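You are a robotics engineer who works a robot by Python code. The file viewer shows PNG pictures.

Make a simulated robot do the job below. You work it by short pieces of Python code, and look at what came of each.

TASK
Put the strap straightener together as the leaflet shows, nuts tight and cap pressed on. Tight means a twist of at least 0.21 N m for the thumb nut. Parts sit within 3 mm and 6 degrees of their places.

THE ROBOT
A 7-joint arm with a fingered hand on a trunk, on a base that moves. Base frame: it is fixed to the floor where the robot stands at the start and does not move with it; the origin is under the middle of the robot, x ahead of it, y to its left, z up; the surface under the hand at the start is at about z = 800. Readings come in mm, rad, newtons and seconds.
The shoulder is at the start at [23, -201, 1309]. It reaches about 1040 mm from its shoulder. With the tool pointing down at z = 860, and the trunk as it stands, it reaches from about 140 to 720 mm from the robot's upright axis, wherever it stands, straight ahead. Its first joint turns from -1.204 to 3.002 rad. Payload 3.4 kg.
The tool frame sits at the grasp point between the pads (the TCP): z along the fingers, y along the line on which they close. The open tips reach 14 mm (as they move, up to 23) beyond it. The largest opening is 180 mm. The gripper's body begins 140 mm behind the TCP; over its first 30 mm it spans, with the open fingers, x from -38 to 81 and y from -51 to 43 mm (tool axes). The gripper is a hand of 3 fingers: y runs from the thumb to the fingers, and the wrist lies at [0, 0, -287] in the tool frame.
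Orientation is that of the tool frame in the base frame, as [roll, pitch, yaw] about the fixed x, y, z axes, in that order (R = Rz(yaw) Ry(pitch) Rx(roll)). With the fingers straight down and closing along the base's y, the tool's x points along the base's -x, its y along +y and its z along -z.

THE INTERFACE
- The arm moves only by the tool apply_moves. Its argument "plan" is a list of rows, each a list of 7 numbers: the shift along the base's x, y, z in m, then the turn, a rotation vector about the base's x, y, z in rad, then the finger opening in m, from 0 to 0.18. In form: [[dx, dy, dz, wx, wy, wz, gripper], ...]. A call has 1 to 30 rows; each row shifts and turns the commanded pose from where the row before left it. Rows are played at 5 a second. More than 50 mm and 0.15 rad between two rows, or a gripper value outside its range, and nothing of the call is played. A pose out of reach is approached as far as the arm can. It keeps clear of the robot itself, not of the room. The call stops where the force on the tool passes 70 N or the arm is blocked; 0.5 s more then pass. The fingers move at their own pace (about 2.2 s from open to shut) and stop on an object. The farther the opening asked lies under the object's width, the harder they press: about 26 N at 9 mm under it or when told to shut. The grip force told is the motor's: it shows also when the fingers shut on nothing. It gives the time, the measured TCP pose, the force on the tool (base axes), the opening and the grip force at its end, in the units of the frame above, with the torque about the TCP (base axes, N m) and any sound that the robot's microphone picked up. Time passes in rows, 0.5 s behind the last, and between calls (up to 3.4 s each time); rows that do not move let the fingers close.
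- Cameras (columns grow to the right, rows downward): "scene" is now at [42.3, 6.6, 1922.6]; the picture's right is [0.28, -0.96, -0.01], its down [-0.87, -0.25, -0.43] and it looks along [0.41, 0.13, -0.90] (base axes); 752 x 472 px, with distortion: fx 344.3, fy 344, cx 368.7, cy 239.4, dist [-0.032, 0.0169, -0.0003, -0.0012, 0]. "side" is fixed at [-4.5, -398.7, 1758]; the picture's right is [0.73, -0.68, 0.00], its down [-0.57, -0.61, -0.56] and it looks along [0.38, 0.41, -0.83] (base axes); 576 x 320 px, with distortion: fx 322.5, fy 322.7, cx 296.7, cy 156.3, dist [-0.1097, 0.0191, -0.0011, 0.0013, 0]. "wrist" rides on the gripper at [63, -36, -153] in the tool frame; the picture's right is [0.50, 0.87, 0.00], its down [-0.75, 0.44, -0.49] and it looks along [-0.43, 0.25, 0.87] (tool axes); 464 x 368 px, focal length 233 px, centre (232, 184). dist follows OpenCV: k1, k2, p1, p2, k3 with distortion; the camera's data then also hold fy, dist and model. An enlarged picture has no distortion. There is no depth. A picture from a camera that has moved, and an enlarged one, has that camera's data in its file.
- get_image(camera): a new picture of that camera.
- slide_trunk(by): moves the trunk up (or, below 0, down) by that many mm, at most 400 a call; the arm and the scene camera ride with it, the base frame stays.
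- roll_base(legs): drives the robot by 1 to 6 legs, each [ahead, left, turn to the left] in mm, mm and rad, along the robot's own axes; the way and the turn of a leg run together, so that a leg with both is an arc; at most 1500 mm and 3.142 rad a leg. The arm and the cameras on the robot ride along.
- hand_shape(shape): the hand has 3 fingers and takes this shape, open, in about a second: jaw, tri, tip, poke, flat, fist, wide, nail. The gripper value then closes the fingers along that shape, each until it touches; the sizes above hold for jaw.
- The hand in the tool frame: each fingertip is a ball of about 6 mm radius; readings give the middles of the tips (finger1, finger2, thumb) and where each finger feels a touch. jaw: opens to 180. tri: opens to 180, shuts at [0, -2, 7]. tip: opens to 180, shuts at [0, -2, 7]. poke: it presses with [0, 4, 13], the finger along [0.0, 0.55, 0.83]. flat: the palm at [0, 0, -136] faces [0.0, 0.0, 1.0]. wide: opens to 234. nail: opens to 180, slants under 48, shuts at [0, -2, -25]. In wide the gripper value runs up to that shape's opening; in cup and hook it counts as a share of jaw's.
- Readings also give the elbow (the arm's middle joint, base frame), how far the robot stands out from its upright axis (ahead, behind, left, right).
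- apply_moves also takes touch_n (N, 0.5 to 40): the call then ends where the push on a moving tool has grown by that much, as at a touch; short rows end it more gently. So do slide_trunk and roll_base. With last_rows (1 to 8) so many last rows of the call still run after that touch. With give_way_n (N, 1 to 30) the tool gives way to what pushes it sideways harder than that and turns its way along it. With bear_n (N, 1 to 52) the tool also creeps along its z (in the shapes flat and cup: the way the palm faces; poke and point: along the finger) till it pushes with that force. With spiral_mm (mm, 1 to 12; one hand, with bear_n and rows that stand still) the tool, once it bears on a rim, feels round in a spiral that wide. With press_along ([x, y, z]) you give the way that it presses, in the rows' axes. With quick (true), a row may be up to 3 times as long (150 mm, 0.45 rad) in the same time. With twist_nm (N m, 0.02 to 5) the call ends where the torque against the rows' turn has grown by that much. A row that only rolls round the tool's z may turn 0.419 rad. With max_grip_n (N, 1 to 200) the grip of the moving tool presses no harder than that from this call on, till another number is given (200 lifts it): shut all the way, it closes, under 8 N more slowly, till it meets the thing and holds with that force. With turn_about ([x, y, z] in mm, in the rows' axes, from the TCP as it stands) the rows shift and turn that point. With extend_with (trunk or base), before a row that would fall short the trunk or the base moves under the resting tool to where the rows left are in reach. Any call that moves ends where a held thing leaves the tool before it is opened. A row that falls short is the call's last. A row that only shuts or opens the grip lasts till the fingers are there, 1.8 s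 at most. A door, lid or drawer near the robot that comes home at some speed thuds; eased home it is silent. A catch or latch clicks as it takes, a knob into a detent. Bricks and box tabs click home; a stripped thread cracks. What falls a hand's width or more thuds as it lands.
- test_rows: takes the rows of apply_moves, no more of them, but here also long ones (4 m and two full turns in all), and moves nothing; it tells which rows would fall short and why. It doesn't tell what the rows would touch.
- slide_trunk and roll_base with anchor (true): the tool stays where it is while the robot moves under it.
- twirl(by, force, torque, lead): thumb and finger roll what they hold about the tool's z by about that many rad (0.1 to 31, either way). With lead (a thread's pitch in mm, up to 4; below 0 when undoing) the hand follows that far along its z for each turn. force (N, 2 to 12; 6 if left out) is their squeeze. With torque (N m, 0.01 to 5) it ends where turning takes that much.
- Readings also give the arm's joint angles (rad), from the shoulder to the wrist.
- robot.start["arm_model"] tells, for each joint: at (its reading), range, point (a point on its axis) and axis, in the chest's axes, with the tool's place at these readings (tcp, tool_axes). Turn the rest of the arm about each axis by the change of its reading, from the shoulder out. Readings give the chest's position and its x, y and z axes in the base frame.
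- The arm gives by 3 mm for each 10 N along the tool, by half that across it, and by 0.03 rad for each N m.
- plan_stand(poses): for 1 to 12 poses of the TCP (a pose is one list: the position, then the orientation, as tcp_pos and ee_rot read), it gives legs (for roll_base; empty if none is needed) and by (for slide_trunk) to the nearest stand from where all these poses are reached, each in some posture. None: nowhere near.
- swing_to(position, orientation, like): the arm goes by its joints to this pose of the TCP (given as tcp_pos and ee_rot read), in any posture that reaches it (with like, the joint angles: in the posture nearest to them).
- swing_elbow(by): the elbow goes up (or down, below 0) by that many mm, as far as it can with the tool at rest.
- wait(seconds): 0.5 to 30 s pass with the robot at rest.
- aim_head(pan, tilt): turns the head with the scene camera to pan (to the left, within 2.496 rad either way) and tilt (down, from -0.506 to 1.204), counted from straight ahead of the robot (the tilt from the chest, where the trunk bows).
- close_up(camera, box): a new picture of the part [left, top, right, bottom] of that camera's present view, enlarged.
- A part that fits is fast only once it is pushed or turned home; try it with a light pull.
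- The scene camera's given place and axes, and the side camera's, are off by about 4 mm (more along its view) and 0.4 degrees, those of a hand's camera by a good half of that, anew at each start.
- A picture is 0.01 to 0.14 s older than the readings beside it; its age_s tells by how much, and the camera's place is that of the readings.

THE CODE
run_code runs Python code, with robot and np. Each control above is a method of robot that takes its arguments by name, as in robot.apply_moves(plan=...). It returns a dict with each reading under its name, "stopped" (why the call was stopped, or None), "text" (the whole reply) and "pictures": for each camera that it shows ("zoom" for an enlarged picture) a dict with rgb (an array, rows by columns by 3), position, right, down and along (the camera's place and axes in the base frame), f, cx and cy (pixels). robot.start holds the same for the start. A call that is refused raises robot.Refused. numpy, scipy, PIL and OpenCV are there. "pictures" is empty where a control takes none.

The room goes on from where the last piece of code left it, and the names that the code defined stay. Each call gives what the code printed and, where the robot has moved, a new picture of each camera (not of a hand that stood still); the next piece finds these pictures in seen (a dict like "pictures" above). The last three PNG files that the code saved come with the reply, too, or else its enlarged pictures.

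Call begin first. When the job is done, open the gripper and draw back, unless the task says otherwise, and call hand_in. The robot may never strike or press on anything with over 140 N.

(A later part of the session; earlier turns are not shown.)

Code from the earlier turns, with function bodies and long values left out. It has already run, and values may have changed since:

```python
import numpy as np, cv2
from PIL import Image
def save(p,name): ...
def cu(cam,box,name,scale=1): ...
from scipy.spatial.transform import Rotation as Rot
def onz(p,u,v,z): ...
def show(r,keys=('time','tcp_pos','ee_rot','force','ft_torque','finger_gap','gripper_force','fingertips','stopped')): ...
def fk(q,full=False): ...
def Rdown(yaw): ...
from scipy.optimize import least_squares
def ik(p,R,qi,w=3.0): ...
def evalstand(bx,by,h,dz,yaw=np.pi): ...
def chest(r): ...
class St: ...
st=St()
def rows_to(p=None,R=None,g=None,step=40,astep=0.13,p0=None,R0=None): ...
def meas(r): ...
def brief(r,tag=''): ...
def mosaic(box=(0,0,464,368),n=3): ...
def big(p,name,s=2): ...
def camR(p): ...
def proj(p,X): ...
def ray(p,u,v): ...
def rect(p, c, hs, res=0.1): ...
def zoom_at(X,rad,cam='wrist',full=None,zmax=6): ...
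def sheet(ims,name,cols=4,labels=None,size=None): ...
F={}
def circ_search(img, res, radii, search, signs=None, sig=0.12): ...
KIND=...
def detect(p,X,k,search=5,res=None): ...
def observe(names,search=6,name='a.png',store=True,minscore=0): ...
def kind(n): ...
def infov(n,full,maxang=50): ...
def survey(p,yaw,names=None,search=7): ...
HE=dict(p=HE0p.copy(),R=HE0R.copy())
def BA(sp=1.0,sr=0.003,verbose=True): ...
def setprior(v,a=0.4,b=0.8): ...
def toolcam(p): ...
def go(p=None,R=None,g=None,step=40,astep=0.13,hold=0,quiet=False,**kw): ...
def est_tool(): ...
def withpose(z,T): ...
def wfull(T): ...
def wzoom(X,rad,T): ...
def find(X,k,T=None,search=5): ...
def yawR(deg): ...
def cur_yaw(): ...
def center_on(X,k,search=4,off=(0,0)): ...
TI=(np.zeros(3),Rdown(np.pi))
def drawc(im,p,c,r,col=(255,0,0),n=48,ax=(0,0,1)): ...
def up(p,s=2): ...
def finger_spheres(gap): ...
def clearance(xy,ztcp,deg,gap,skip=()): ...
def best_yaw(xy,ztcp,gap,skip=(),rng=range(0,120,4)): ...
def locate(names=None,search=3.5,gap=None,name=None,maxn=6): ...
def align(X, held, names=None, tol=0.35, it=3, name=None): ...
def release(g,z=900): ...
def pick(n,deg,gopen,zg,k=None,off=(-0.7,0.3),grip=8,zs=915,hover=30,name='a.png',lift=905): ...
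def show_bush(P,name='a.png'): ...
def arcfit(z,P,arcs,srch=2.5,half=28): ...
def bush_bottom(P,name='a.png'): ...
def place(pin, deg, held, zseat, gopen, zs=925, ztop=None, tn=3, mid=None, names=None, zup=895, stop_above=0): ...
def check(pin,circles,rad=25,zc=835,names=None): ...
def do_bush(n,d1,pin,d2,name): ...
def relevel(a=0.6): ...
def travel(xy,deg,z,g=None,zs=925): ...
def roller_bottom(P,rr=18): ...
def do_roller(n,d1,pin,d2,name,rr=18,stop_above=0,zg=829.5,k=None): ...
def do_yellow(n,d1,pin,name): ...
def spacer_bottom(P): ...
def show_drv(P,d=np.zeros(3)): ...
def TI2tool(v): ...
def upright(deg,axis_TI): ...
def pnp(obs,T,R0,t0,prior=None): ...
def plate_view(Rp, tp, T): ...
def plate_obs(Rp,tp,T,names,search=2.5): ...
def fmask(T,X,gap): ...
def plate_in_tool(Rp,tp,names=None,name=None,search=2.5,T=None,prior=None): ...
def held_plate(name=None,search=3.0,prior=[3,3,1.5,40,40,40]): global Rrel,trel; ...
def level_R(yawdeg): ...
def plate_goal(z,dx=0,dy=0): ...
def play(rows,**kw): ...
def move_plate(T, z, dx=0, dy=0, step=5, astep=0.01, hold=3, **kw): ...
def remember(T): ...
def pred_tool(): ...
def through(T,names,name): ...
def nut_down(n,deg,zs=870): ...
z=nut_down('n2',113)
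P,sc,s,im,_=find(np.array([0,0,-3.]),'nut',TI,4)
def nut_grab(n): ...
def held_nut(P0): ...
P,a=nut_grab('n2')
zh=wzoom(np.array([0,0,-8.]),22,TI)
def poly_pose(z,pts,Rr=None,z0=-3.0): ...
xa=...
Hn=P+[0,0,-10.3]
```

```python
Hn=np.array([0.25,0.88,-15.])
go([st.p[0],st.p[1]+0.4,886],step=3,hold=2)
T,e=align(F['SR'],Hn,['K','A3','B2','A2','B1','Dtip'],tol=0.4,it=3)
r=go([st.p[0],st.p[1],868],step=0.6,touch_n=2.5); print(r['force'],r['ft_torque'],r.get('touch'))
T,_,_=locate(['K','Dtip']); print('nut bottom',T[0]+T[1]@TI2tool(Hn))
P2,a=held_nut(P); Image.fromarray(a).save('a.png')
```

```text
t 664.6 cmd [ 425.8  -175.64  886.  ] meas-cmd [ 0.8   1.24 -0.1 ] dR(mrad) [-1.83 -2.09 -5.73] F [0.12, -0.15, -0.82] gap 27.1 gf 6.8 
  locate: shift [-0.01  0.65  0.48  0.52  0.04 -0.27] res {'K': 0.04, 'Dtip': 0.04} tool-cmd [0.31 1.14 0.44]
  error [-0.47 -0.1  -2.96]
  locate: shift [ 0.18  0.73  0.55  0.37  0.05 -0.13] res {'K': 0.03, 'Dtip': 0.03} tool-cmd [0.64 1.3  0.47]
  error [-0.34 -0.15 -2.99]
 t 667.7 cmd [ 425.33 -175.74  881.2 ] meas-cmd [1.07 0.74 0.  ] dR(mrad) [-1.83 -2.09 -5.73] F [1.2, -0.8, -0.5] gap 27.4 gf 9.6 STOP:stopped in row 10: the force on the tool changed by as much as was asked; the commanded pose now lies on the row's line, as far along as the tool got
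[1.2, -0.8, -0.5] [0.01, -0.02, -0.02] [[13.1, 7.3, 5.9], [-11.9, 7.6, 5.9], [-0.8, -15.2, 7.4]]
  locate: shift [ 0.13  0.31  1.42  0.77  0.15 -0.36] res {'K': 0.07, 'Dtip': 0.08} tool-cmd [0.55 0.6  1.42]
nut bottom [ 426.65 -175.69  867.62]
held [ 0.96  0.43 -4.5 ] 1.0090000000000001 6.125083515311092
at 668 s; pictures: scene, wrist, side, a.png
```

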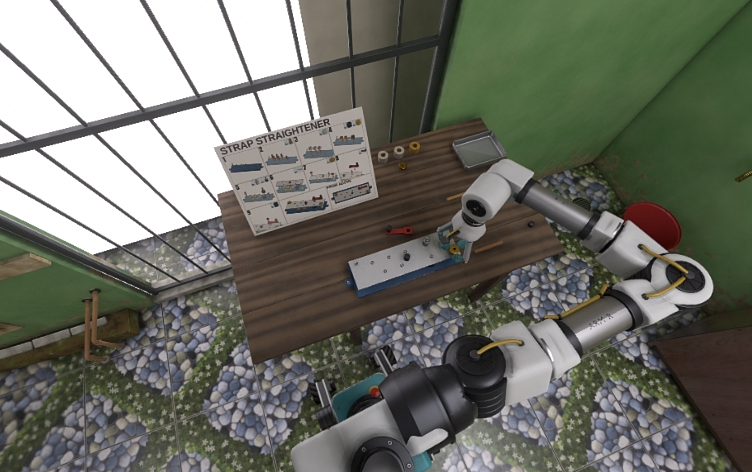

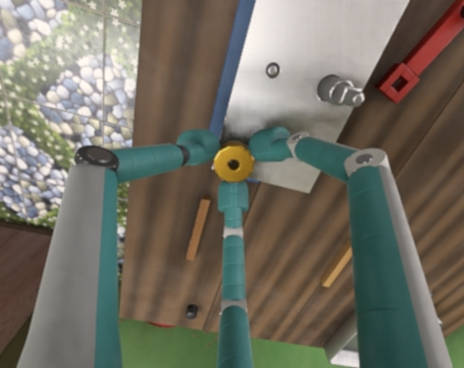

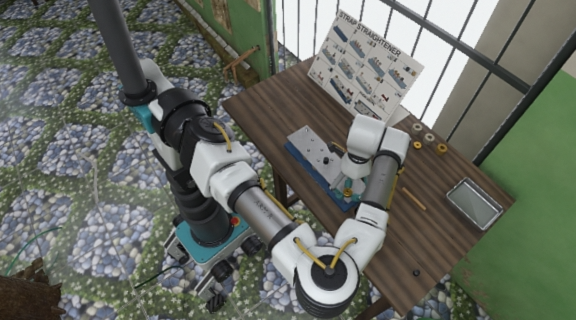

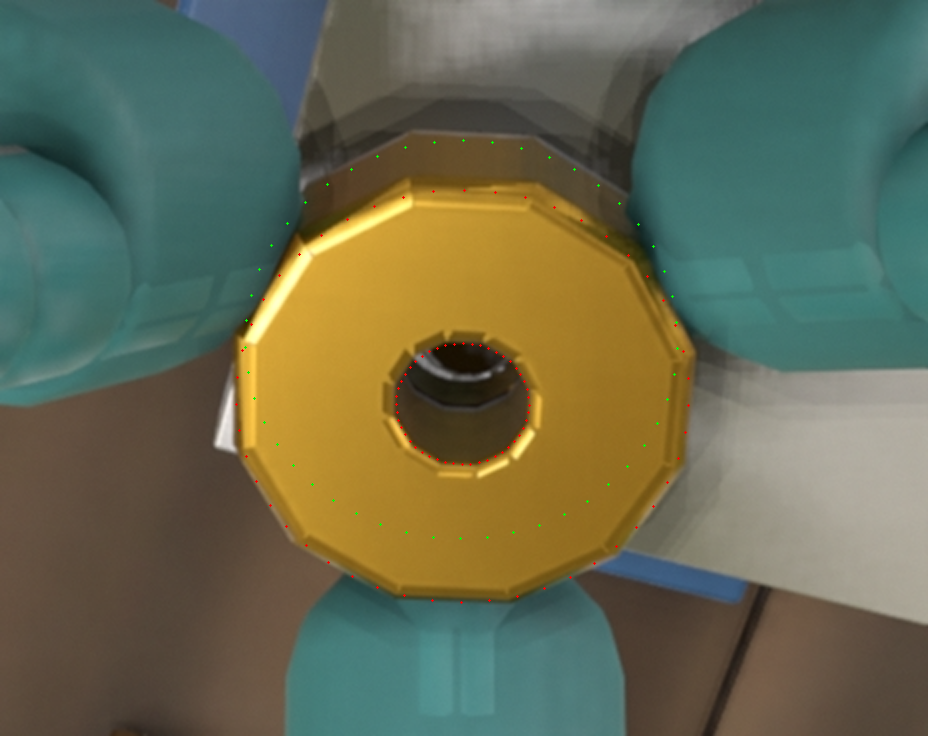

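```python
def rest(s=0.8):
    r=robot.wait(seconds=s); st.r=r; print('  rest t',r['time'],'pos',r['tcp_pos'],'F',r.get('mean force'),'Tq',r['ft_torque'],'gap',r['finger_gap'],'gf',r['gripper_force']); return r
rest()
go(st.p+[0.2,-0.2,0],quiet=True)
r=go([st.p[0],st.p[1],872],step=0.5,touch_n=4); print(r['force'],r['ft_torque'],r.get('touch')); rest()
T,_,_=locate(['K','Dtip']); print('nut bottom',T[0]+T[1]@TI2tool(Hn))
P2,a=held_nut(P); Image.fromarray(a).save('a.png')
```

```text
rest t 668.5 pos [426.0, -175.2, 881.2] F [1.07, -0.6, 0.69] Tq [0.01, 0.01, 0.0] gap 27.5 gf 8.7
 t 673.3 cmd [ 425.53 -175.94  872.  ] meas-cmd [1.67 0.44 1.7 ] dR(mrad) [-2.52 -3.97 -5.73] F [0.8, -1.6, 2.5] gap 27.4 gf 10.6 
[0.8, -1.6, 2.5] [-0.03, 0.01, 0.0] [[12.8, 6.7, 5.6], [-12.8, 6.6, 6.5], [-0.1, -13.8, 5.6]]
  rest t 674.1 pos [427.2, -175.5, 873.7] F [0.79, -1.41, 2.47] Tq [-0.02, 0.01, 0.0] gap 26.7 gf 10.1
  locate: shift [ 0.04  0.16  1.78  0.76  0.18 -0.25] res {'K': 0.08, 'Dtip': 0.09} tool-cmd [0.7  0.33 2.46]
nut bottom [ 427.02 -176.16  859.46]
held [ 1.3   1.19 -4.5 ] 1.006 6.1225178823188875
at 674 s; pictures: scene, wrist, side, a.png
```

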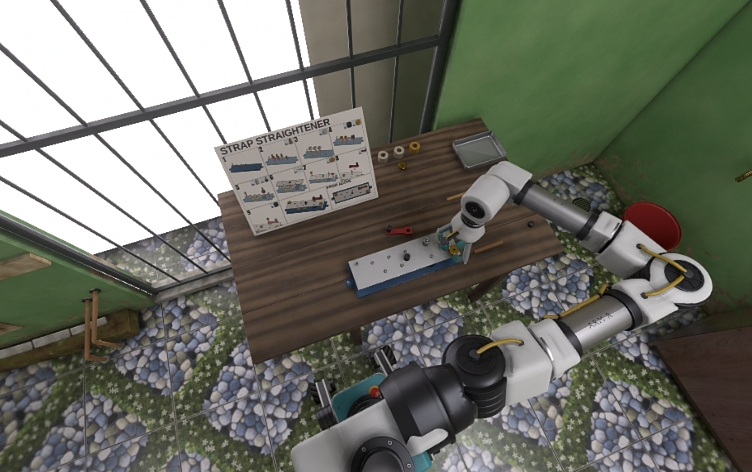

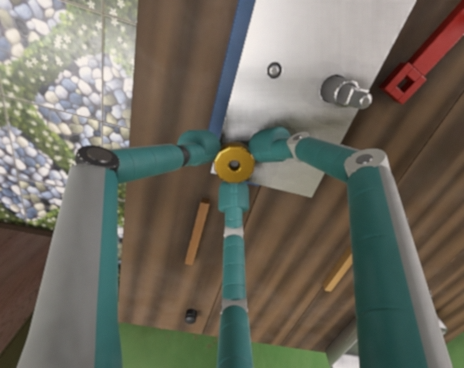

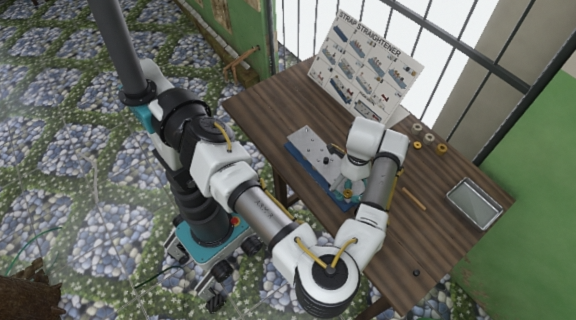

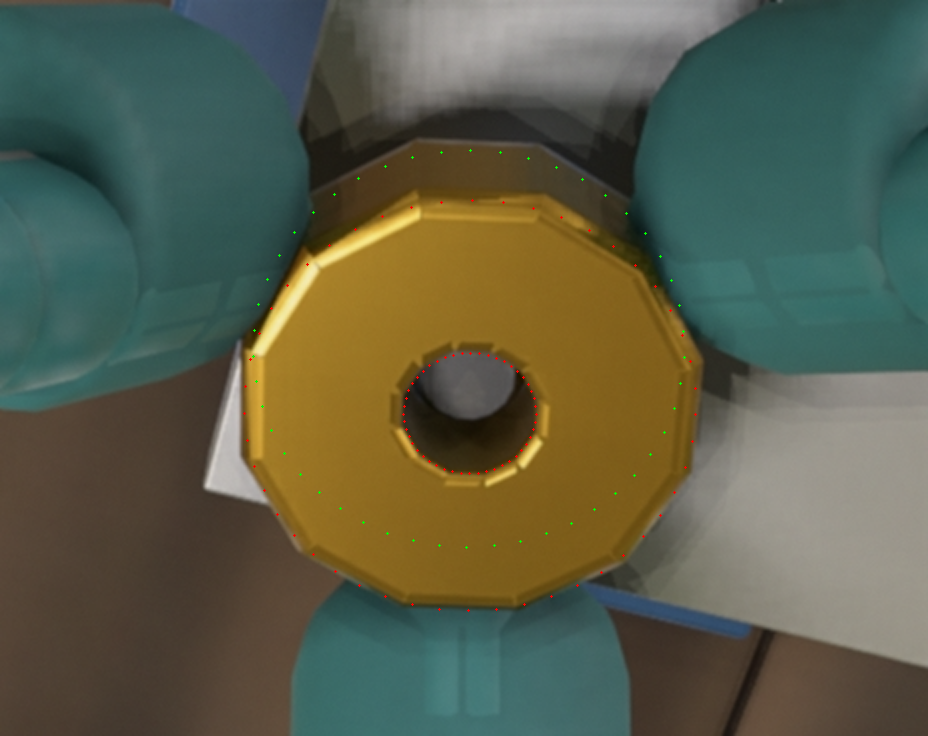

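```python
zh=wzoom(np.array([0,0,-8.]),22,TI)
xb=poly_pose(zh,[(421,218),(538,221),(637,276),(683,369),(677,468),(616,556),(517,601),(410,598),(313,547),(262,458),(264,356),(320,266)],Rr=xa[2])
print('nut top centre',T[0]+T[1]@TI2tool(xb[:3]))
zw=withpose(zh,T); print('stud top at px',2*proj(zw,F['SR']), 'seen at', onz(zw,469/2,375.5/2,868.5))
o,d=ray(zw,469/2,414/2); t=((F['SR'][:2]-o[:2])@d[:2])/(d[:2]@d[:2]); print('nut top if coaxial',o+t*d)
big(zoom_at(F['SR'],30,'scene'),'c.png',1.5); big(zoom_at(F['SR'],30,'side'),'b.png',1.5)
```

```text
[ 1.6   1.49 -5.25] tilt [-0.26 -0.27] rms px 0.8047092900096529
nut top centre [ 427.09 -177.63  869.21]
stud top at px [[467.85 374.54]] seen at [ 426.49 -175.19  868.5 ]
nut top if coaxial [ 426.4  -175.15  874.51]
at 674 s; pictures: c.png, b.png
```

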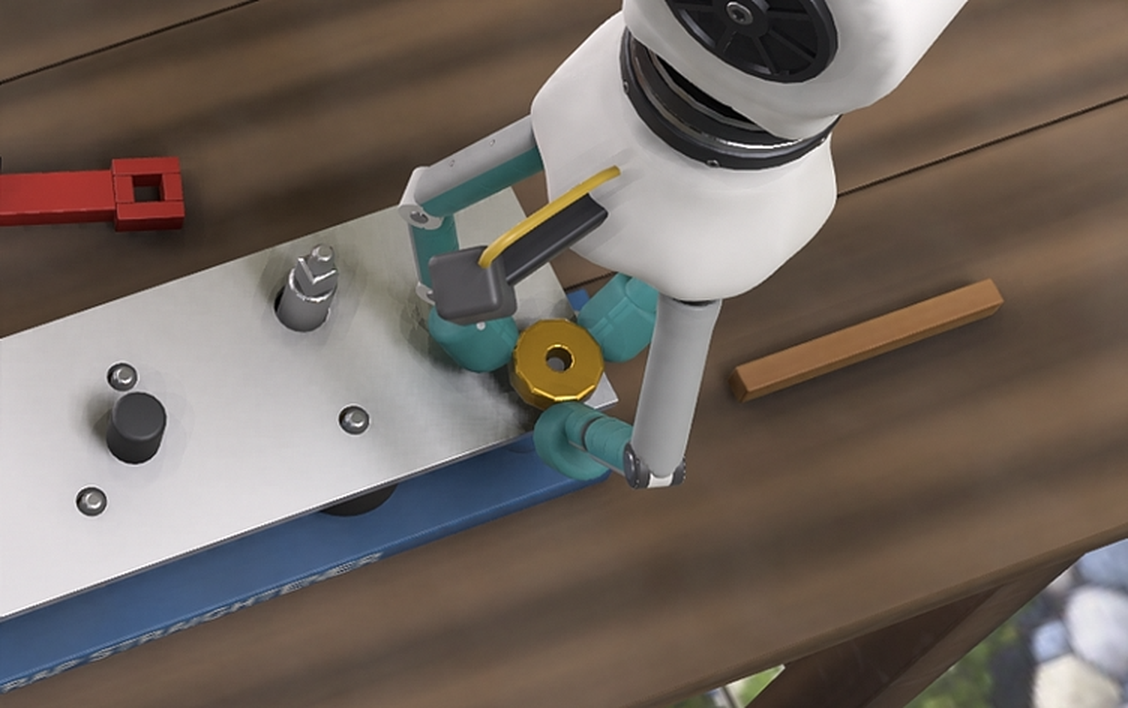

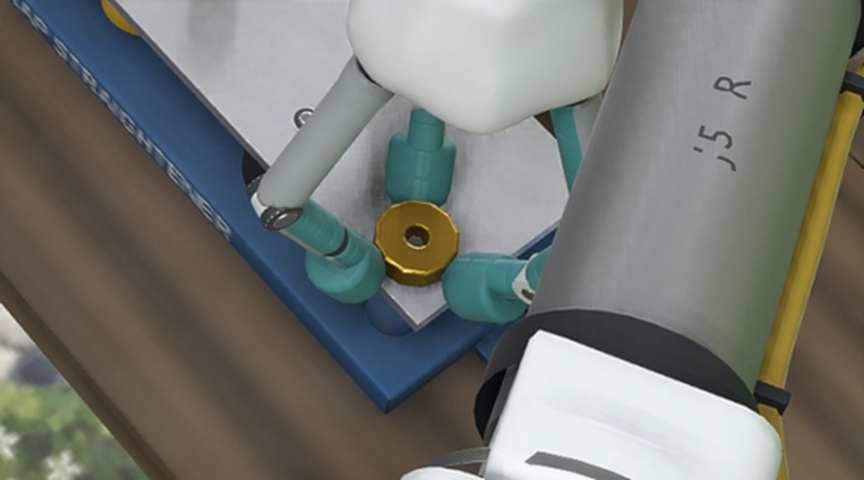

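```python
go(st.p+[0.3,-0.5,0],hold=1); rest()
r=go([st.p[0],st.p[1],869.5],step=0.4,touch_n=3); rest()
T,_,_=locate(['K','Dtip']); print('tool',T[0])
def nut_depth(T,name=None):
    zh=wzoom(np.array([0,0,-4.]),20,TI); zw=withpose(zh,T); a=up(zh,2)
    Pn,sc,s,im,_=find(np.array([0,0.5,0.]),([14.25,4.3],[0,0]),TI,4)
    o=T[0]+T[1]@HE['p']; d=T[0]+T[1]@TI2tool(Pn)-o
    S_=F[STUD]; t=((S_[:2]-o[:2])@d[:2])/(d[:2]@d[:2]); top=o+t*d
    print('  nut in TI',Pn,'scale %.3f'%sc,'top if coaxial',top)
    drawc(a,zw,S_,3.2,(0,0,255),n=20); drawc(a,zh,Pn,14.25*sc); drawc(a,zh,Pn,4.3*sc,n=20)
    if name: Image.fromarray(a).save(name)
    return Pn,top,a
STUD='SR'; Pn,top,a=nut_depth(T,'a.png')
```

```text
t 674.6 cmd [ 425.83 -176.44  872.  ] meas-cmd [1.57 0.94 1.6 ] dR(mrad) [-1.83 -2.09 -5.73] F [-0.8, -0.8, 3.1] gap 26.7 gf 9.9 
  rest t 675.4 pos [427.4, -175.6, 873.6] F [-0.46, -1.54, 3.58] Tq [0.02, 0.02, 0.0] gap 27.0 gf 9.5
 t 677.2 cmd [ 425.83 -176.44  872.  ] meas-cmd [1.57 0.74 1.6 ] dR(mrad) [ 0.04 -2.78 -7.73] F [0.2, -1.6, 2.1] gap 27.0 gf 10.6 STOP:stopped in row 6: the force on the tool changed by as much as was asked; the commanded pose now lies on the row's line, as far along as the tool got
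  rest t 678.0 pos [427.4, -175.7, 873.6] F [-0.57, -1.23, 2.39] Tq [0.0, 0.02, 0.0] gap 27.0 gf 10.4
  locate: shift [-0.04  0.3   1.75  0.34  0.24  0.2 ] res {'K': 0.08, 'Dtip': 0.08} tool-cmd [0.59 0.6  2.39]
tool [ 426.42 -175.84  874.39]
  nut in TI [-0.6  -0.25  0.  ] scale 0.997 top if coaxial [ 426.39 -175.15  874.48]
at 678 s; pictures: scene, wrist, side, a.png
```

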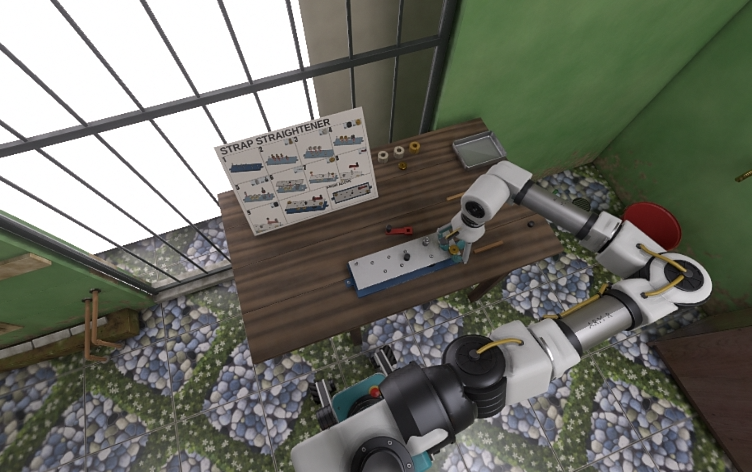

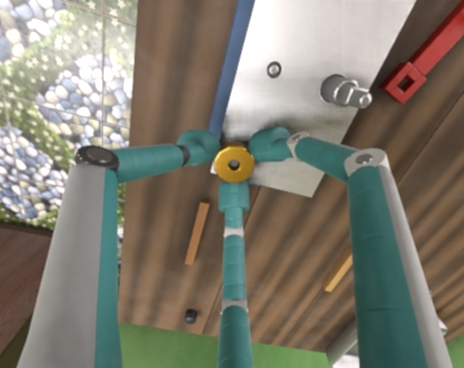

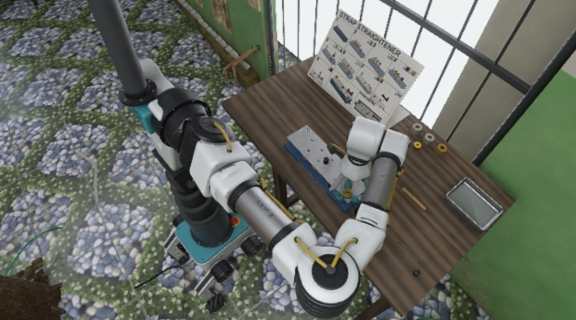

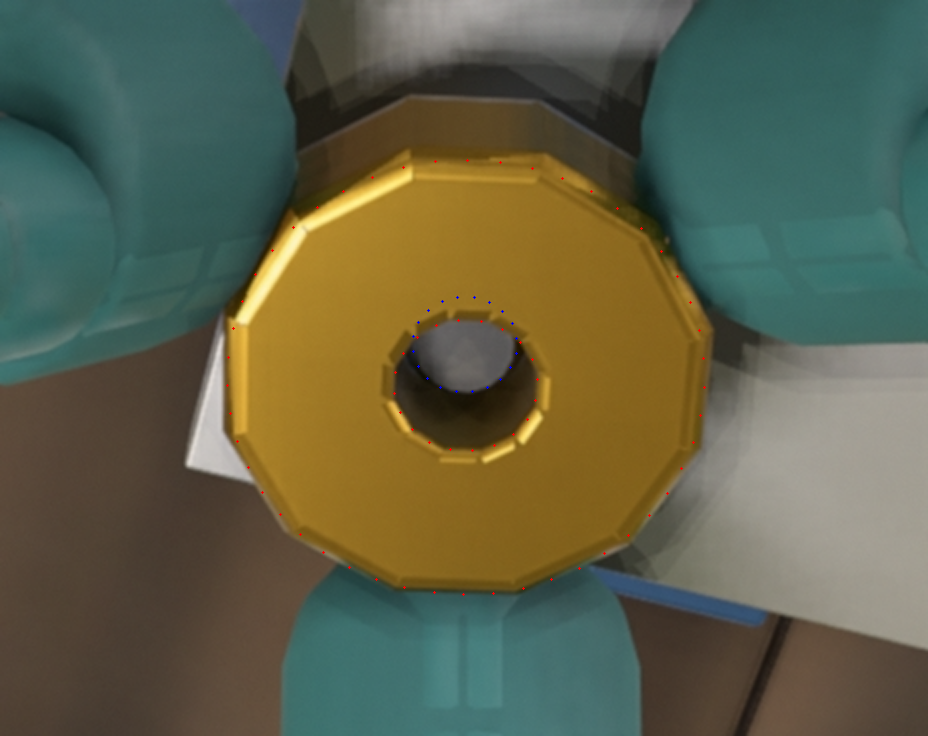

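```python
def turn(ang,step=0.14,about=None,dz=0.0,**kw):
    # ang>0: clockwise seen from above
    n=int(np.ceil(abs(ang)/step)); rows=[[0,0,dz/n/1000,0,0,-ang/n,st.g]]*n
    if about is not None: kw['turn_about']=[float(x) for x in about]
    p0,R0=meas(st.r)
    r=robot.apply_moves(plan=rows,**kw); st.r=r; pm,Rm=meas(r)
    yaw=np.arctan2(Rm[1,0],Rm[0,0])
    Rn=Rot.from_euler('z',-ang).as_matrix()@st.R
    if r['stopped']: Rn=Rot.from_euler('z',yaw-np.arctan2(st.R[1,0],st.R[0,0])).as_matrix()@st.R
    if about is not None:
        ab=np.array(about); st.p=st.p+ab-Rn@st.R.T@ab
    st.R=Rn
    st.p[2]=pm[2] if ('bear_n' in kw or r['stopped']) else st.p[2]+dz
    print('turn: t',r['time'],'pos',r['tcp_pos'],'yaw %.0f'%cur_yaw(),'q7',r['joint angles'][6],'F',r['force'],'Tq',r['ft_torque'],'gf',r['gripper_force'],'|',r['text'].split('\n')[-1])
    return r
ab=st.R@TI2tool(Pn); ab[2]=0
r=turn(2.6,about=ab,bear_n=3,twist_nm=0.1); print(r['text'])
rest(); T,_,_=locate(['K','Dtip','A3','B2']); print('tool',T[0]); Pn,top,a=nut_depth(T,'a.png')
```

```text
turn: t 682.3 pos [426.5, -174.2, 872.1] yaw 101 q7 0.211 F [-0.5, -2.0, 3.0] Tq [-0.03, 0.02, 0.04] gf 9.7 | head pan, tilt: [-0.45, 1.148]
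time: 682.3
tcp_pos: [426.5, -174.2, 872.1]
ee_rot: [3.137, 0.004, -1.376]
force: [-0.5, -2.0, 3.0]
ft_torque: [-0.03, 0.02, 0.04]
finger_gap: 27.1
gripper_force: 9.7
shape: tip
fingertips: [[16.0, 9.8, 6.8], [-15.7, 9.8, 6.7], [-0.3, -18.7, 5.5]]
touch: [[13.1, 6.2, 7.0], [-11.8, 6.9, 6.4], [0.1, -15.0, 5.1]]
joint angles: [1.021, 1.733, -1.054, 2.112, -1.546, 1.429, 0.211]
elbow: [114.8, -339.9, 1211.7]
joints allow a turn about the tool's z of: [2.793, -3.142]
trunk travel left (down, up): [-288.0, 254.0]
robot x, y, heading: [86.9, 244.8, 0.004]
stands out: [410.0, 271.0, 251.0, 663.0]
chest position: [115.0, 239.2, 1180.9]
chest axes: [[0.9964, 0.0038, -0.0844], [-0.0033, 1.0, 0.0061], [0.0844, -0.0058, 0.9964]]
head pan, tilt: [-0.45, 1.148]
  rest t 683.1 pos [426.6, -174.2, 872.1] F [0.07, -1.09, 1.78] Tq [0.0, 0.01, 0.04] gap 27.1 gf 10.1
  locate: shift [ 0.08  1.19  0.8   0.28 -0.05  0.05] res {'K': 0.02} tool-cmd [0.54 1.61 0.8 ]
tool [ 425.99 -173.64  872.9 ]
  nut in TI [-0.87 -0.17  0.  ] scale 0.997 top if coaxial [ 426.7  -174.88  874.1 ]
at 683 s; pictures: scene, wrist, side, a.png
```

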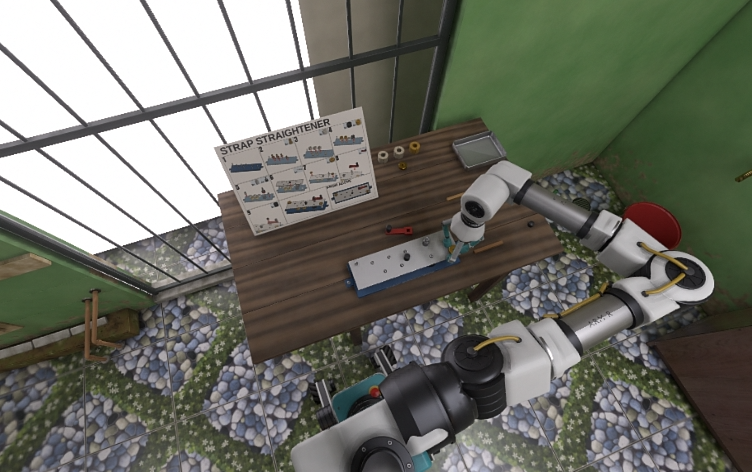

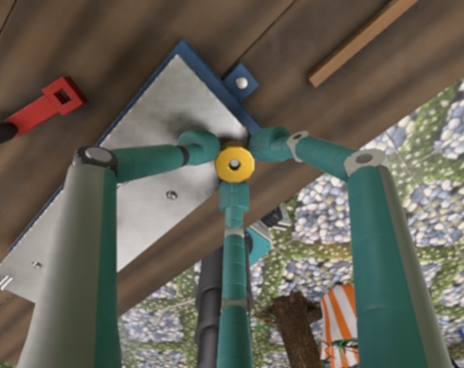

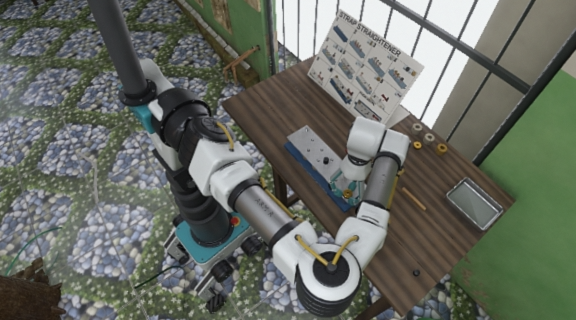

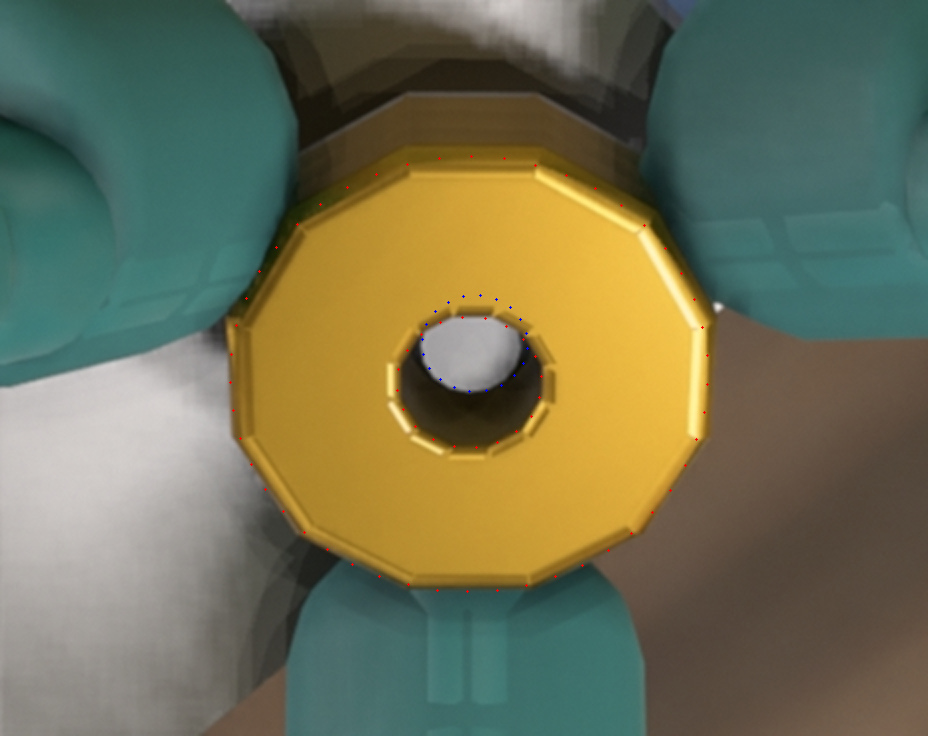

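```python
ab=st.R@TI2tool(Pn); ab[2]=0
r=turn(2.5,about=ab,bear_n=2.5,twist_nm=0.1)
REF={'SR':['K','Dtip','A3','B2'],'SL':['A1','B1','A2','B2']}
def nut_now(name=None):
    T,_,_=locate(REF[STUD]); return nut_depth(T,name)+(T,)
Pn,top,a,T=nut_now()
def regrip(back=300,grip=10,ztop=None):
    go(g=0.038,hold=3,quiet=True)
    relevel(0.4)
    y=cur_yaw()
    go(st.p+[0,0,1.0],yawR(y+back/2),astep=0.145,quiet=True); go(R=yawR(y+back),astep=0.145,hold=2,quiet=True)
    for i in range(3):
        T,_,_=locate(REF[STUD]); Pn,top,a=nut_depth(T)
        e=np.r_[F[STUD][:2],(ztop or top[2])+1.3]-(T[0]+T[1]@TI2tool([0.2,0.3,0])); print('  err',e)
        if (np.linalg.norm(e[:2])<0.5 and abs(e[2])<0.8) or i==2: break
        go(st.p+np.clip(e,-2.5,2.5),hold=1,quiet=True)
    go(g=0.0,hold=3,max_grip_n=6,quiet=True); r=go(hold=3,max_grip_n=grip); print(r.get('touch'))
    T,_,_=locate(REF[STUD]); Pn,top,a=nut_depth(T,'a.png')
    ab=np.r_[F[STUD][:2]-T[0][:2],0]
    return ab,top
ab,top=regrip()
```

```text
turn: t 687.4 pos [426.8, -176.1, 872.5] yaw -42 q7 2.71 F [-0.7, -0.2, 1.6] Tq [0.0, 0.05, 0.02] gf 9.9 | head pan, tilt: [-0.45, 1.148]
  locate: shift [ 1.13  1.13  0.21  0.14 -0.23 -0.85] res {'Dtip': 0.04, 'B2': 0.04} tool-cmd [1.24 1.31 0.21]
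  nut in TI [-0.79 -0.35  0.  ] scale 1.000 top if coaxial [ 426.45 -174.87  873.81]
  locate: shift [-0.5   0.1   1.35  0.49  0.16  0.03] res {'K': 0.07, 'Dtip': 0.07} tool-cmd [-0.43  0.24  1.71]
  nut in TI [-1.88 -0.39  0.  ] scale 0.988 top if coaxial [ 426.4  -175.15  873.42]
  err [ 0.05  1.41 -0.49]
  locate: shift [ 0.06  0.5   1.27  0.56  0.09 -0.17] res {'K': 0.05, 'Dtip': 0.06} tool-cmd [0.26 1.11 1.26]
  nut in TI [ 0.88 -0.35  0.  ] scale 0.994 top if coaxial [ 426.43 -175.14  873.53]
  err [-0.69 -0.87  0.56]
  locate: shift [ 0.28 -0.01  1.06  0.7   0.03 -0.49] res {'K': 0.05, 'Dtip': 0.06} tool-cmd [0.8  0.63 1.43]
  nut in TI [-0.71 -0.61  0.  ] scale 0.991 top if coaxial [ 426.45 -175.13  873.65]
  err [-0.54  0.48 -0.05]
 t 701.5 cmd [ 425.89 -176.    873.57] meas-cmd [1.21 1.8  0.83] dR(mrad) [-0.13 -0.58 -1.95] F [-0.13, -0.22, -0.06] gap 27.5 gf 10.5 
[[12.6, 7.5, 7.3], [-12.3, 6.8, 6.9], [-0.1, -14.5, 6.2]]
  locate: shift [ 0.24  0.15  1.11  0.59  0.05 -0.33] res {'K': 0.05, 'Dtip': 0.06} tool-cmd [0.73 0.87 1.44]
  nut in TI [-0.52 -0.5   0.  ] scale 0.985 top if coaxial [ 426.45 -175.13  873.61]
at 702 s; pictures: scene, wrist, side, a.png
```

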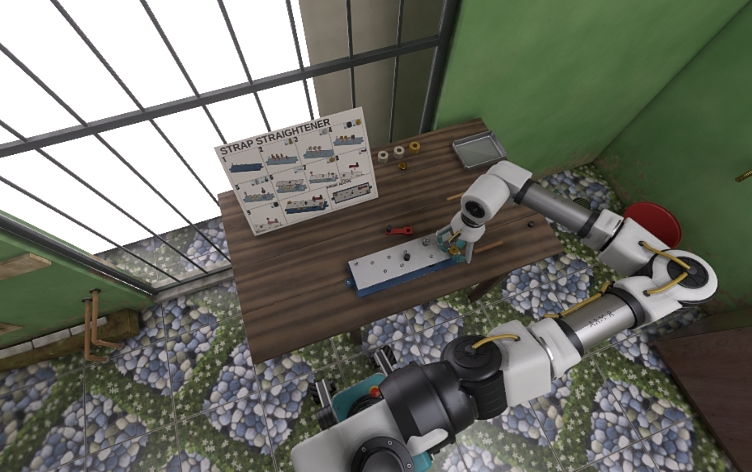

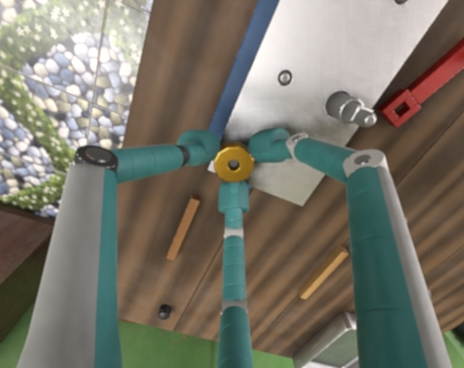

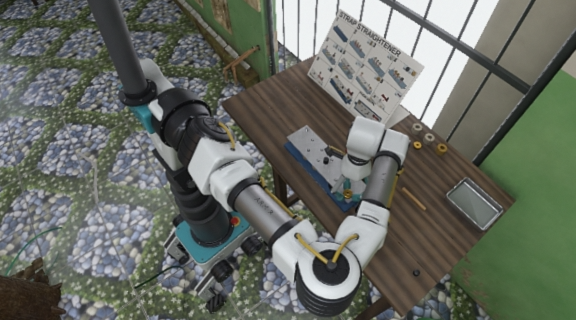

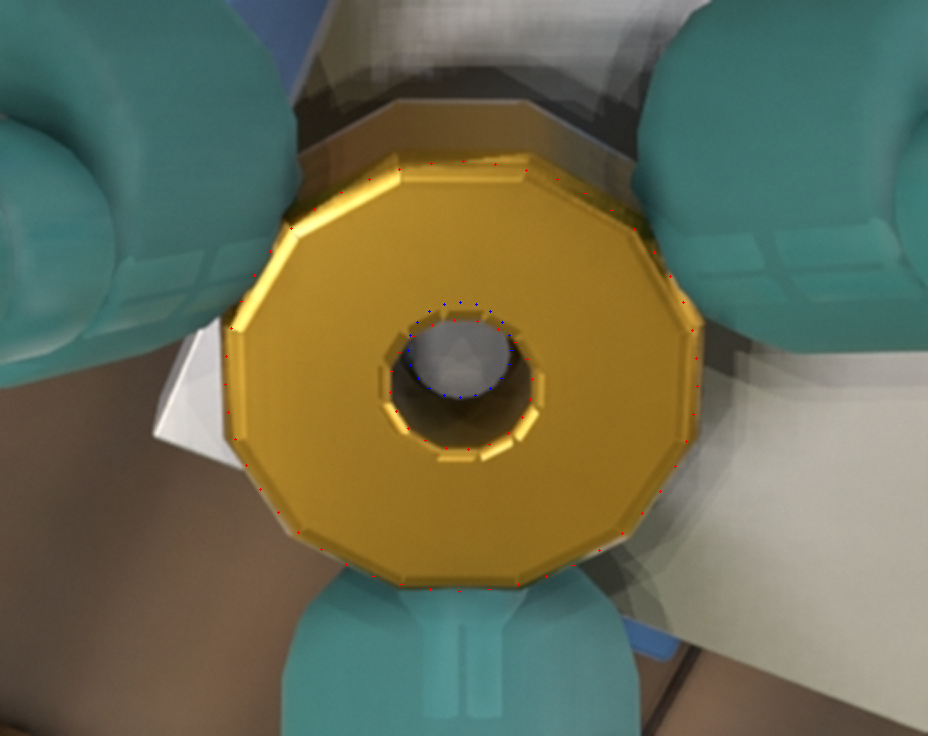

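```python
def stroke(ab,deg=300,tw=0.1):
    R0=st.R.copy(); abt=R0.T@ab
    for k in range(2):
        a=np.radians(deg/2)
        r=turn(a,step=0.12,about=st.R@abt,dz=-1.25*a/(2*np.pi),twist_nm=tw)
        if r['stopped']: return r
    return r
for i in range(3):
    r=stroke(ab)
    if r['stopped']: break
    ab,top=regrip()
print(r['text'])
```

```text
turn: t 706.5 pos [424.7, -174.6, 874.8] yaw 108 q7 0.105 F [1.0, -2.0, 0.0] Tq [-0.03, 0.0, 0.01] gf 9.9 | head pan, tilt: [-0.45, 1.148]
turn: t 711.5 pos [425.0, -174.2, 874.5] yaw -42 q7 2.719 F [-0.9, 2.3, 0.0] Tq [0.05, -0.01, 0.03] gf 10.4 | head pan, tilt: [-0.45, 1.148]
  locate: shift [ 0.72 -0.45  2.63  0.48  0.19 -0.01] res {'K': 0.1, 'Dtip': 0.12} tool-cmd [ 0.62 -0.04  3.46]
  nut in TI [-2.66 -1.13  0.  ] scale 0.966 top if coaxial [ 426.57 -175.09  872.11]
  err [-0.23  0.97 -3.58]
  locate: shift [ 0.87  0.02  2.38  0.59  0.13 -0.17] res {'K': 0.07, 'Dtip': 0.1} tool-cmd [1.22 0.56 3.33]
  nut in TI [-0.   -0.57  0.  ] scale 0.985 top if coaxial [ 426.51 -175.12  872.21]
  err [-0.6  -0.6  -0.85]
  locate: shift [0.89 0.25 1.82 0.29 0.09 0.01] res {'K': 0.05, 'Dtip': 0.07} tool-cmd [1.64 0.64 2.95]
  nut in TI [ 0.02 -0.25  0.  ] scale 0.994 top if coaxial [ 426.45 -175.13  872.34]
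  err [-0.42 -0.07  0.51]
 t 725.6 cmd [ 424.94 -175.45  870.18] meas-cmd [1.56 0.65 2.52] dR(mrad) [-0.95  4.92 -6.89] F [-0.16, 1.59, -0.05] gap 25.2 gf 6.4 
[[12.8, 7.8, 6.7], [-13.4, 6.6, 6.7], [-0.2, -14.3, 6.8]]
  locate: shift [0.72 0.05 1.69 0.25 0.09 0.03] res {'K': 0.05, 'Dtip': 0.07} tool-cmd [1.34 0.31 2.69]
  nut in TI [-0.24  0.03  0.  ] scale 0.994 top if coaxial [ 426.44 -175.14  872.37]
turn: t 730.5 pos [427.6, -175.7, 872.1] yaw 108 q7 0.112 F [1.7, -1.9, 0.6] Tq [-0.06, 0.02, 0.02] gf 10.3 | head pan, tilt: [-0.45, 1.148]
turn: t 735.5 pos [425.8, -174.8, 871.7] yaw -42 q7 2.73 F [1.4, 0.3, 0.0] Tq [-0.02, 0.03, 0.06] gf 7.0 | head pan, tilt: [-0.45, 1.148]
  locate: shift [ 1.03  0.23  3.04  0.87  0.16 -0.28] res {'K': 0.1, 'Dtip': 0.14} tool-cmd [1.07 0.46 4.82]
  nut in TI [-1.57 -0.43  0.  ] scale 0.972 top if coaxial [ 426.54 -175.1   871.23]
  err [ 0.09  0.22 -2.44]
  locate: shift [1.33 0.35 3.43 0.45 0.23 0.17] res {'K': 0.13, 'Dtip': 0.23} tool-cmd [1.73 0.45 4.95]
  nut in TI [-0.44 -0.49  0.  ] scale 0.985 top if coaxial [ 426.67 -175.06  871.06]
  err [-0.66  0.01 -0.29]
  locate: shift [ 0.01  0.39  2.97  0.97  0.19 -0.13] res {'K': 0.13, 'Dtip': 0.15} tool-cmd [0.39 0.48 4.77]
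  nut in TI [-0.54  1.54  0.  ] scale 0.988 top if coaxial [ 426.59 -175.08  871.24]
  err [ 1.34 -0.04  0.36]
 t 750.0 cmd [ 424.43 -175.33  867.41] meas-cmd [-0.13  1.73  5.09] dR(mrad) [-0.18  3.72 -6.46] F [-0.65, 0.2, -0.04] gap 25.4 gf 6.8 
[[13.2, 7.8, 7.6], [-13.7, 7.7, 6.7], [-0.3, -12.9, 6.4]]
  locate: shift [ 0.38 -0.1   2.38  0.79  0.11 -0.26] res {'K': 0.09, 'Dtip': 0.11} tool-cmd [0.33 0.6  4.42]
  nut in TI [-0.22  1.71  0.  ] scale 0.994 top if coaxial [ 426.54 -175.1   871.38]
turn: t 754.9 pos [429.5, -174.3, 870.6] yaw 107 q7 0.112 F [0.8, -0.9, -1.3] Tq [-0.03, 0.02, 0.03] gf 6.7 | head pan, tilt: [-0.45, 1.148]
turn: t 760.7 pos [427.2, -175.9, 871.2] yaw -43 q7 2.731 F [-2.4, -1.3, -2.4] Tq [-0.01, 0.01, 0.05] gf 10.2 | head pan, tilt: [-0.45, 1.148]
  locate: shift [ 1.93 -0.14  2.72  0.71  0.08 -0.48] res {'K': 0.06, 'Dtip': 0.11} tool-cmd [2.37 0.01 5.41]
  nut in TI [-3.43 -1.75  0.  ] scale 0.963 top if coaxial [ 426.92 -174.99  868.6 ]
  err [-1.11  2.07 -2.88]
  locate: shift [ 1.3   0.3   2.44  0.71  0.06 -0.35] res {'K': 0.06, 'Dtip': 0.09} tool-cmd [1.5  0.18 4.85]
  nut in TI [-0.43  1.34  0.  ] scale 0.988 top if coaxial [ 426.82 -175.01  868.83]
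  err [ 0.87 -0.17  0.41]
  locate: shift [ 1.36  0.22  2.46  0.7   0.08 -0.36] res {'K': 0.06, 'Dtip': 0.1} tool-cmd [1.7  0.13 5.03]
  nut in TI [-0.65  0.12  0.  ] scale 0.981 top if coaxial [ 426.84 -175.01  868.77]
  err [-0.2   0.05 -0.23]
 t 775.7 cmd [ 424.66 -175.06  865.28] meas-cmd [ 0.74 -0.34  6.22] dR(mrad) [ -4.34   7.79 -12.61] F [0.0, 0.03, 0.19] gap 27.4 gf 7.0 
[[12.9, 7.8, 6.2], [-13.2, 7.5, 8.0], [0.3, -13.8, 7.2]]
  locate: shift [ 1.37  0.14  2.37  0.7   0.06 -0.4 ] res {'K': 0.06, 'Dtip': 0.09} tool-cmd [1.67 0.01 4.86]
  nut in TI [-0.65  0.17  0.  ] scale 0.978 top if coaxial [ 426.82 -175.02  868.88]
time: 760.7
tcp_pos: [427.2, -175.9, 871.2]
ee_rot: [-3.14, -0.002, 2.388]
force: [-2.4, -1.3, -2.4]
ft_torque: [-0.01, 0.01, 0.05]
finger_gap: 24.4
gripper_force: 10.2
shape: tip
fingertips: [[16.9, 9.1, 7.1], [-17.5, 9.7, 7.2], [0.7, -17.0, 6.5]]
touch: [[13.3, 8.0, 7.1], [-13.2, 7.4, 7.0], [0.9, -13.4, 7.2]]
joint angles: [0.871, 1.742, -0.946, 2.11, -1.546, 1.388, 2.731]
elbow: [117.3, -338.2, 1227.0]
joints allow a turn about the tool's z of: [0.175, -5.585]
trunk travel left (down, up): [-296.0, 247.0]
robot x, y, heading: [86.9, 244.8, 0.004]
stands out: [411.0, 271.0, 251.0, 665.0]
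chest position: [113.3, 238.8, 1187.4]
chest axes: [[0.9969, 0.0038, -0.079], [-0.0032, 1.0, 0.007], [0.0791, -0.0067, 0.9968]]
head pan, tilt: [-0.45, 1.148]
at 776 s; pictures: scene, wrist, side, a.png
```

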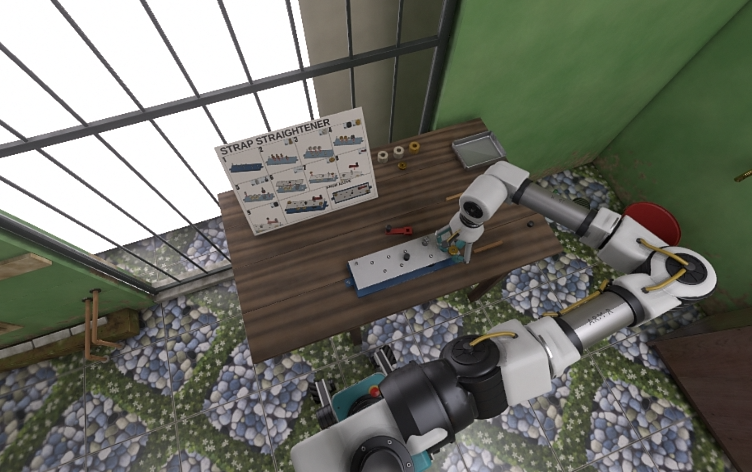

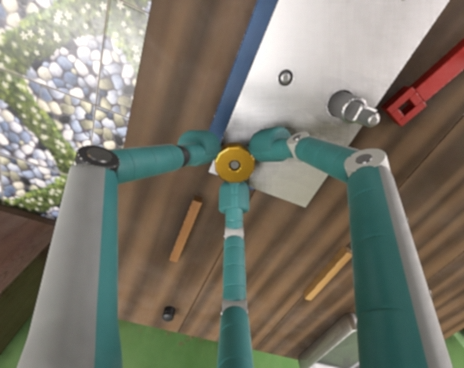

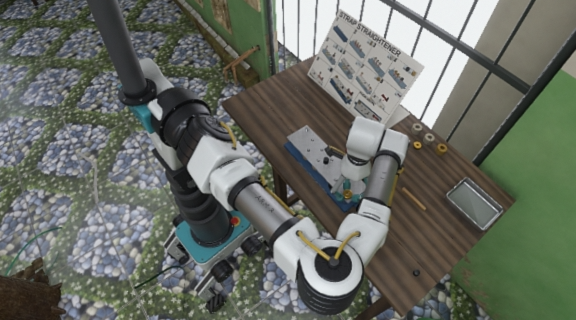

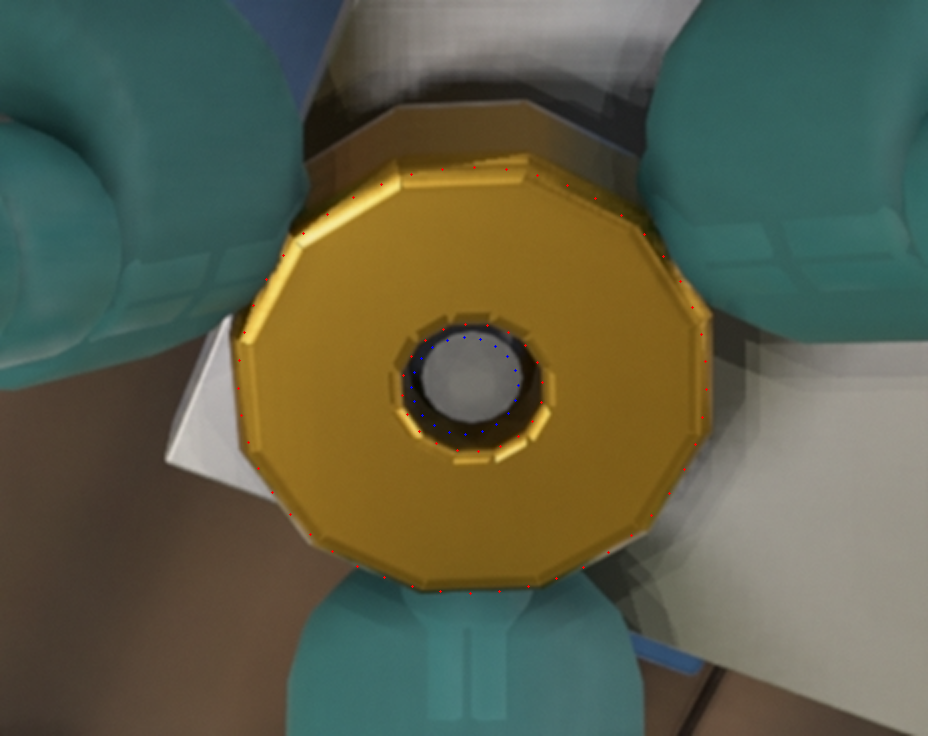

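```python
def resync():
    pm,Rm=meas(st.r); st.p=pm.copy(); st.R=Rm.copy()
resync()
r=go(hold=4,max_grip_n=22); rest()
T,_,_=locate(REF[STUD]); Pn,top,a=nut_depth(T)
ab=st.R@TI2tool([0.1,0.5,0]); ab[2]=0
r=turn(2.4,step=0.08,about=ab,dz=-0.45,twist_nm=0.12); rest()
if not r['stopped']:
    r=turn(2.4,step=0.08,about=st.R@TI2tool([0.1,0.5,0]),dz=-0.45,twist_nm=0.12); rest()
T,_,_=locate(REF[STUD]); Pn,top,a=nut_depth(T,'a.png')
```

```text
t 776.8 cmd [ 425.4 -175.4  871.5] meas-cmd [ 0.   0.  -0.3] dR(mrad) [0. 0. 0.] F [-0.2, -0.2, 0.28] gap 27.8 gf 16.0 
  rest t 777.6 pos [425.4, -175.3, 871.2] F [-0.54, -0.11, 0.09] Tq [-0.01, -0.02, 0.02] gap 27.8 gf 15.3
  locate: shift [ 0.26  0.47  0.66 -0.15  0.07  0.32] res {'K': 0.03, 'Dtip': 0.04} tool-cmd [0.26 0.51 0.54]
  nut in TI [-0.52  0.28  0.  ] scale 0.978 top if coaxial [ 426.28 -175.19  870.41]
turn: t 784.1 pos [427.6, -175.2, 871.2] yaw 119 q7 -0.11 F [-2.1, -0.4, -0.1] Tq [0.0, -0.02, 0.05] gf 15.4 | head pan, tilt: [-0.45, 1.148]
  rest t 784.9 pos [427.6, -175.2, 871.2] F [-0.88, -0.73, -0.3] Tq [-0.02, 0.0, 0.02] gap 26.9 gf 15.5
turn: t 792.0 pos [428.4, -175.9, 870.0] yaw -19 q7 2.292 F [-0.8, -1.8, -2.3] Tq [-0.04, 0.0, 0.11] gf 22.2 | head pan, tilt: [-0.45, 1.148]
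  rest t 792.8 pos [428.4, -175.7, 870.0] F [-0.17, -2.33, -1.85] Tq [-0.03, -0.01, 0.13] gap 26.9 gf 22.0
  locate: shift [-0.23  0.66  1.1   1.15 -0.05  1.49] res {'K': 0.05, 'Dtip': 0.04, 'A3': 0.11} tool-cmd [0.89 0.8  0.86]
  nut in TI [-1.04 -0.46  0.  ] scale 0.978 top if coaxial [ 426.4  -175.13  869.17]
at 793 s; pictures: scene, wrist, side, a.png
```

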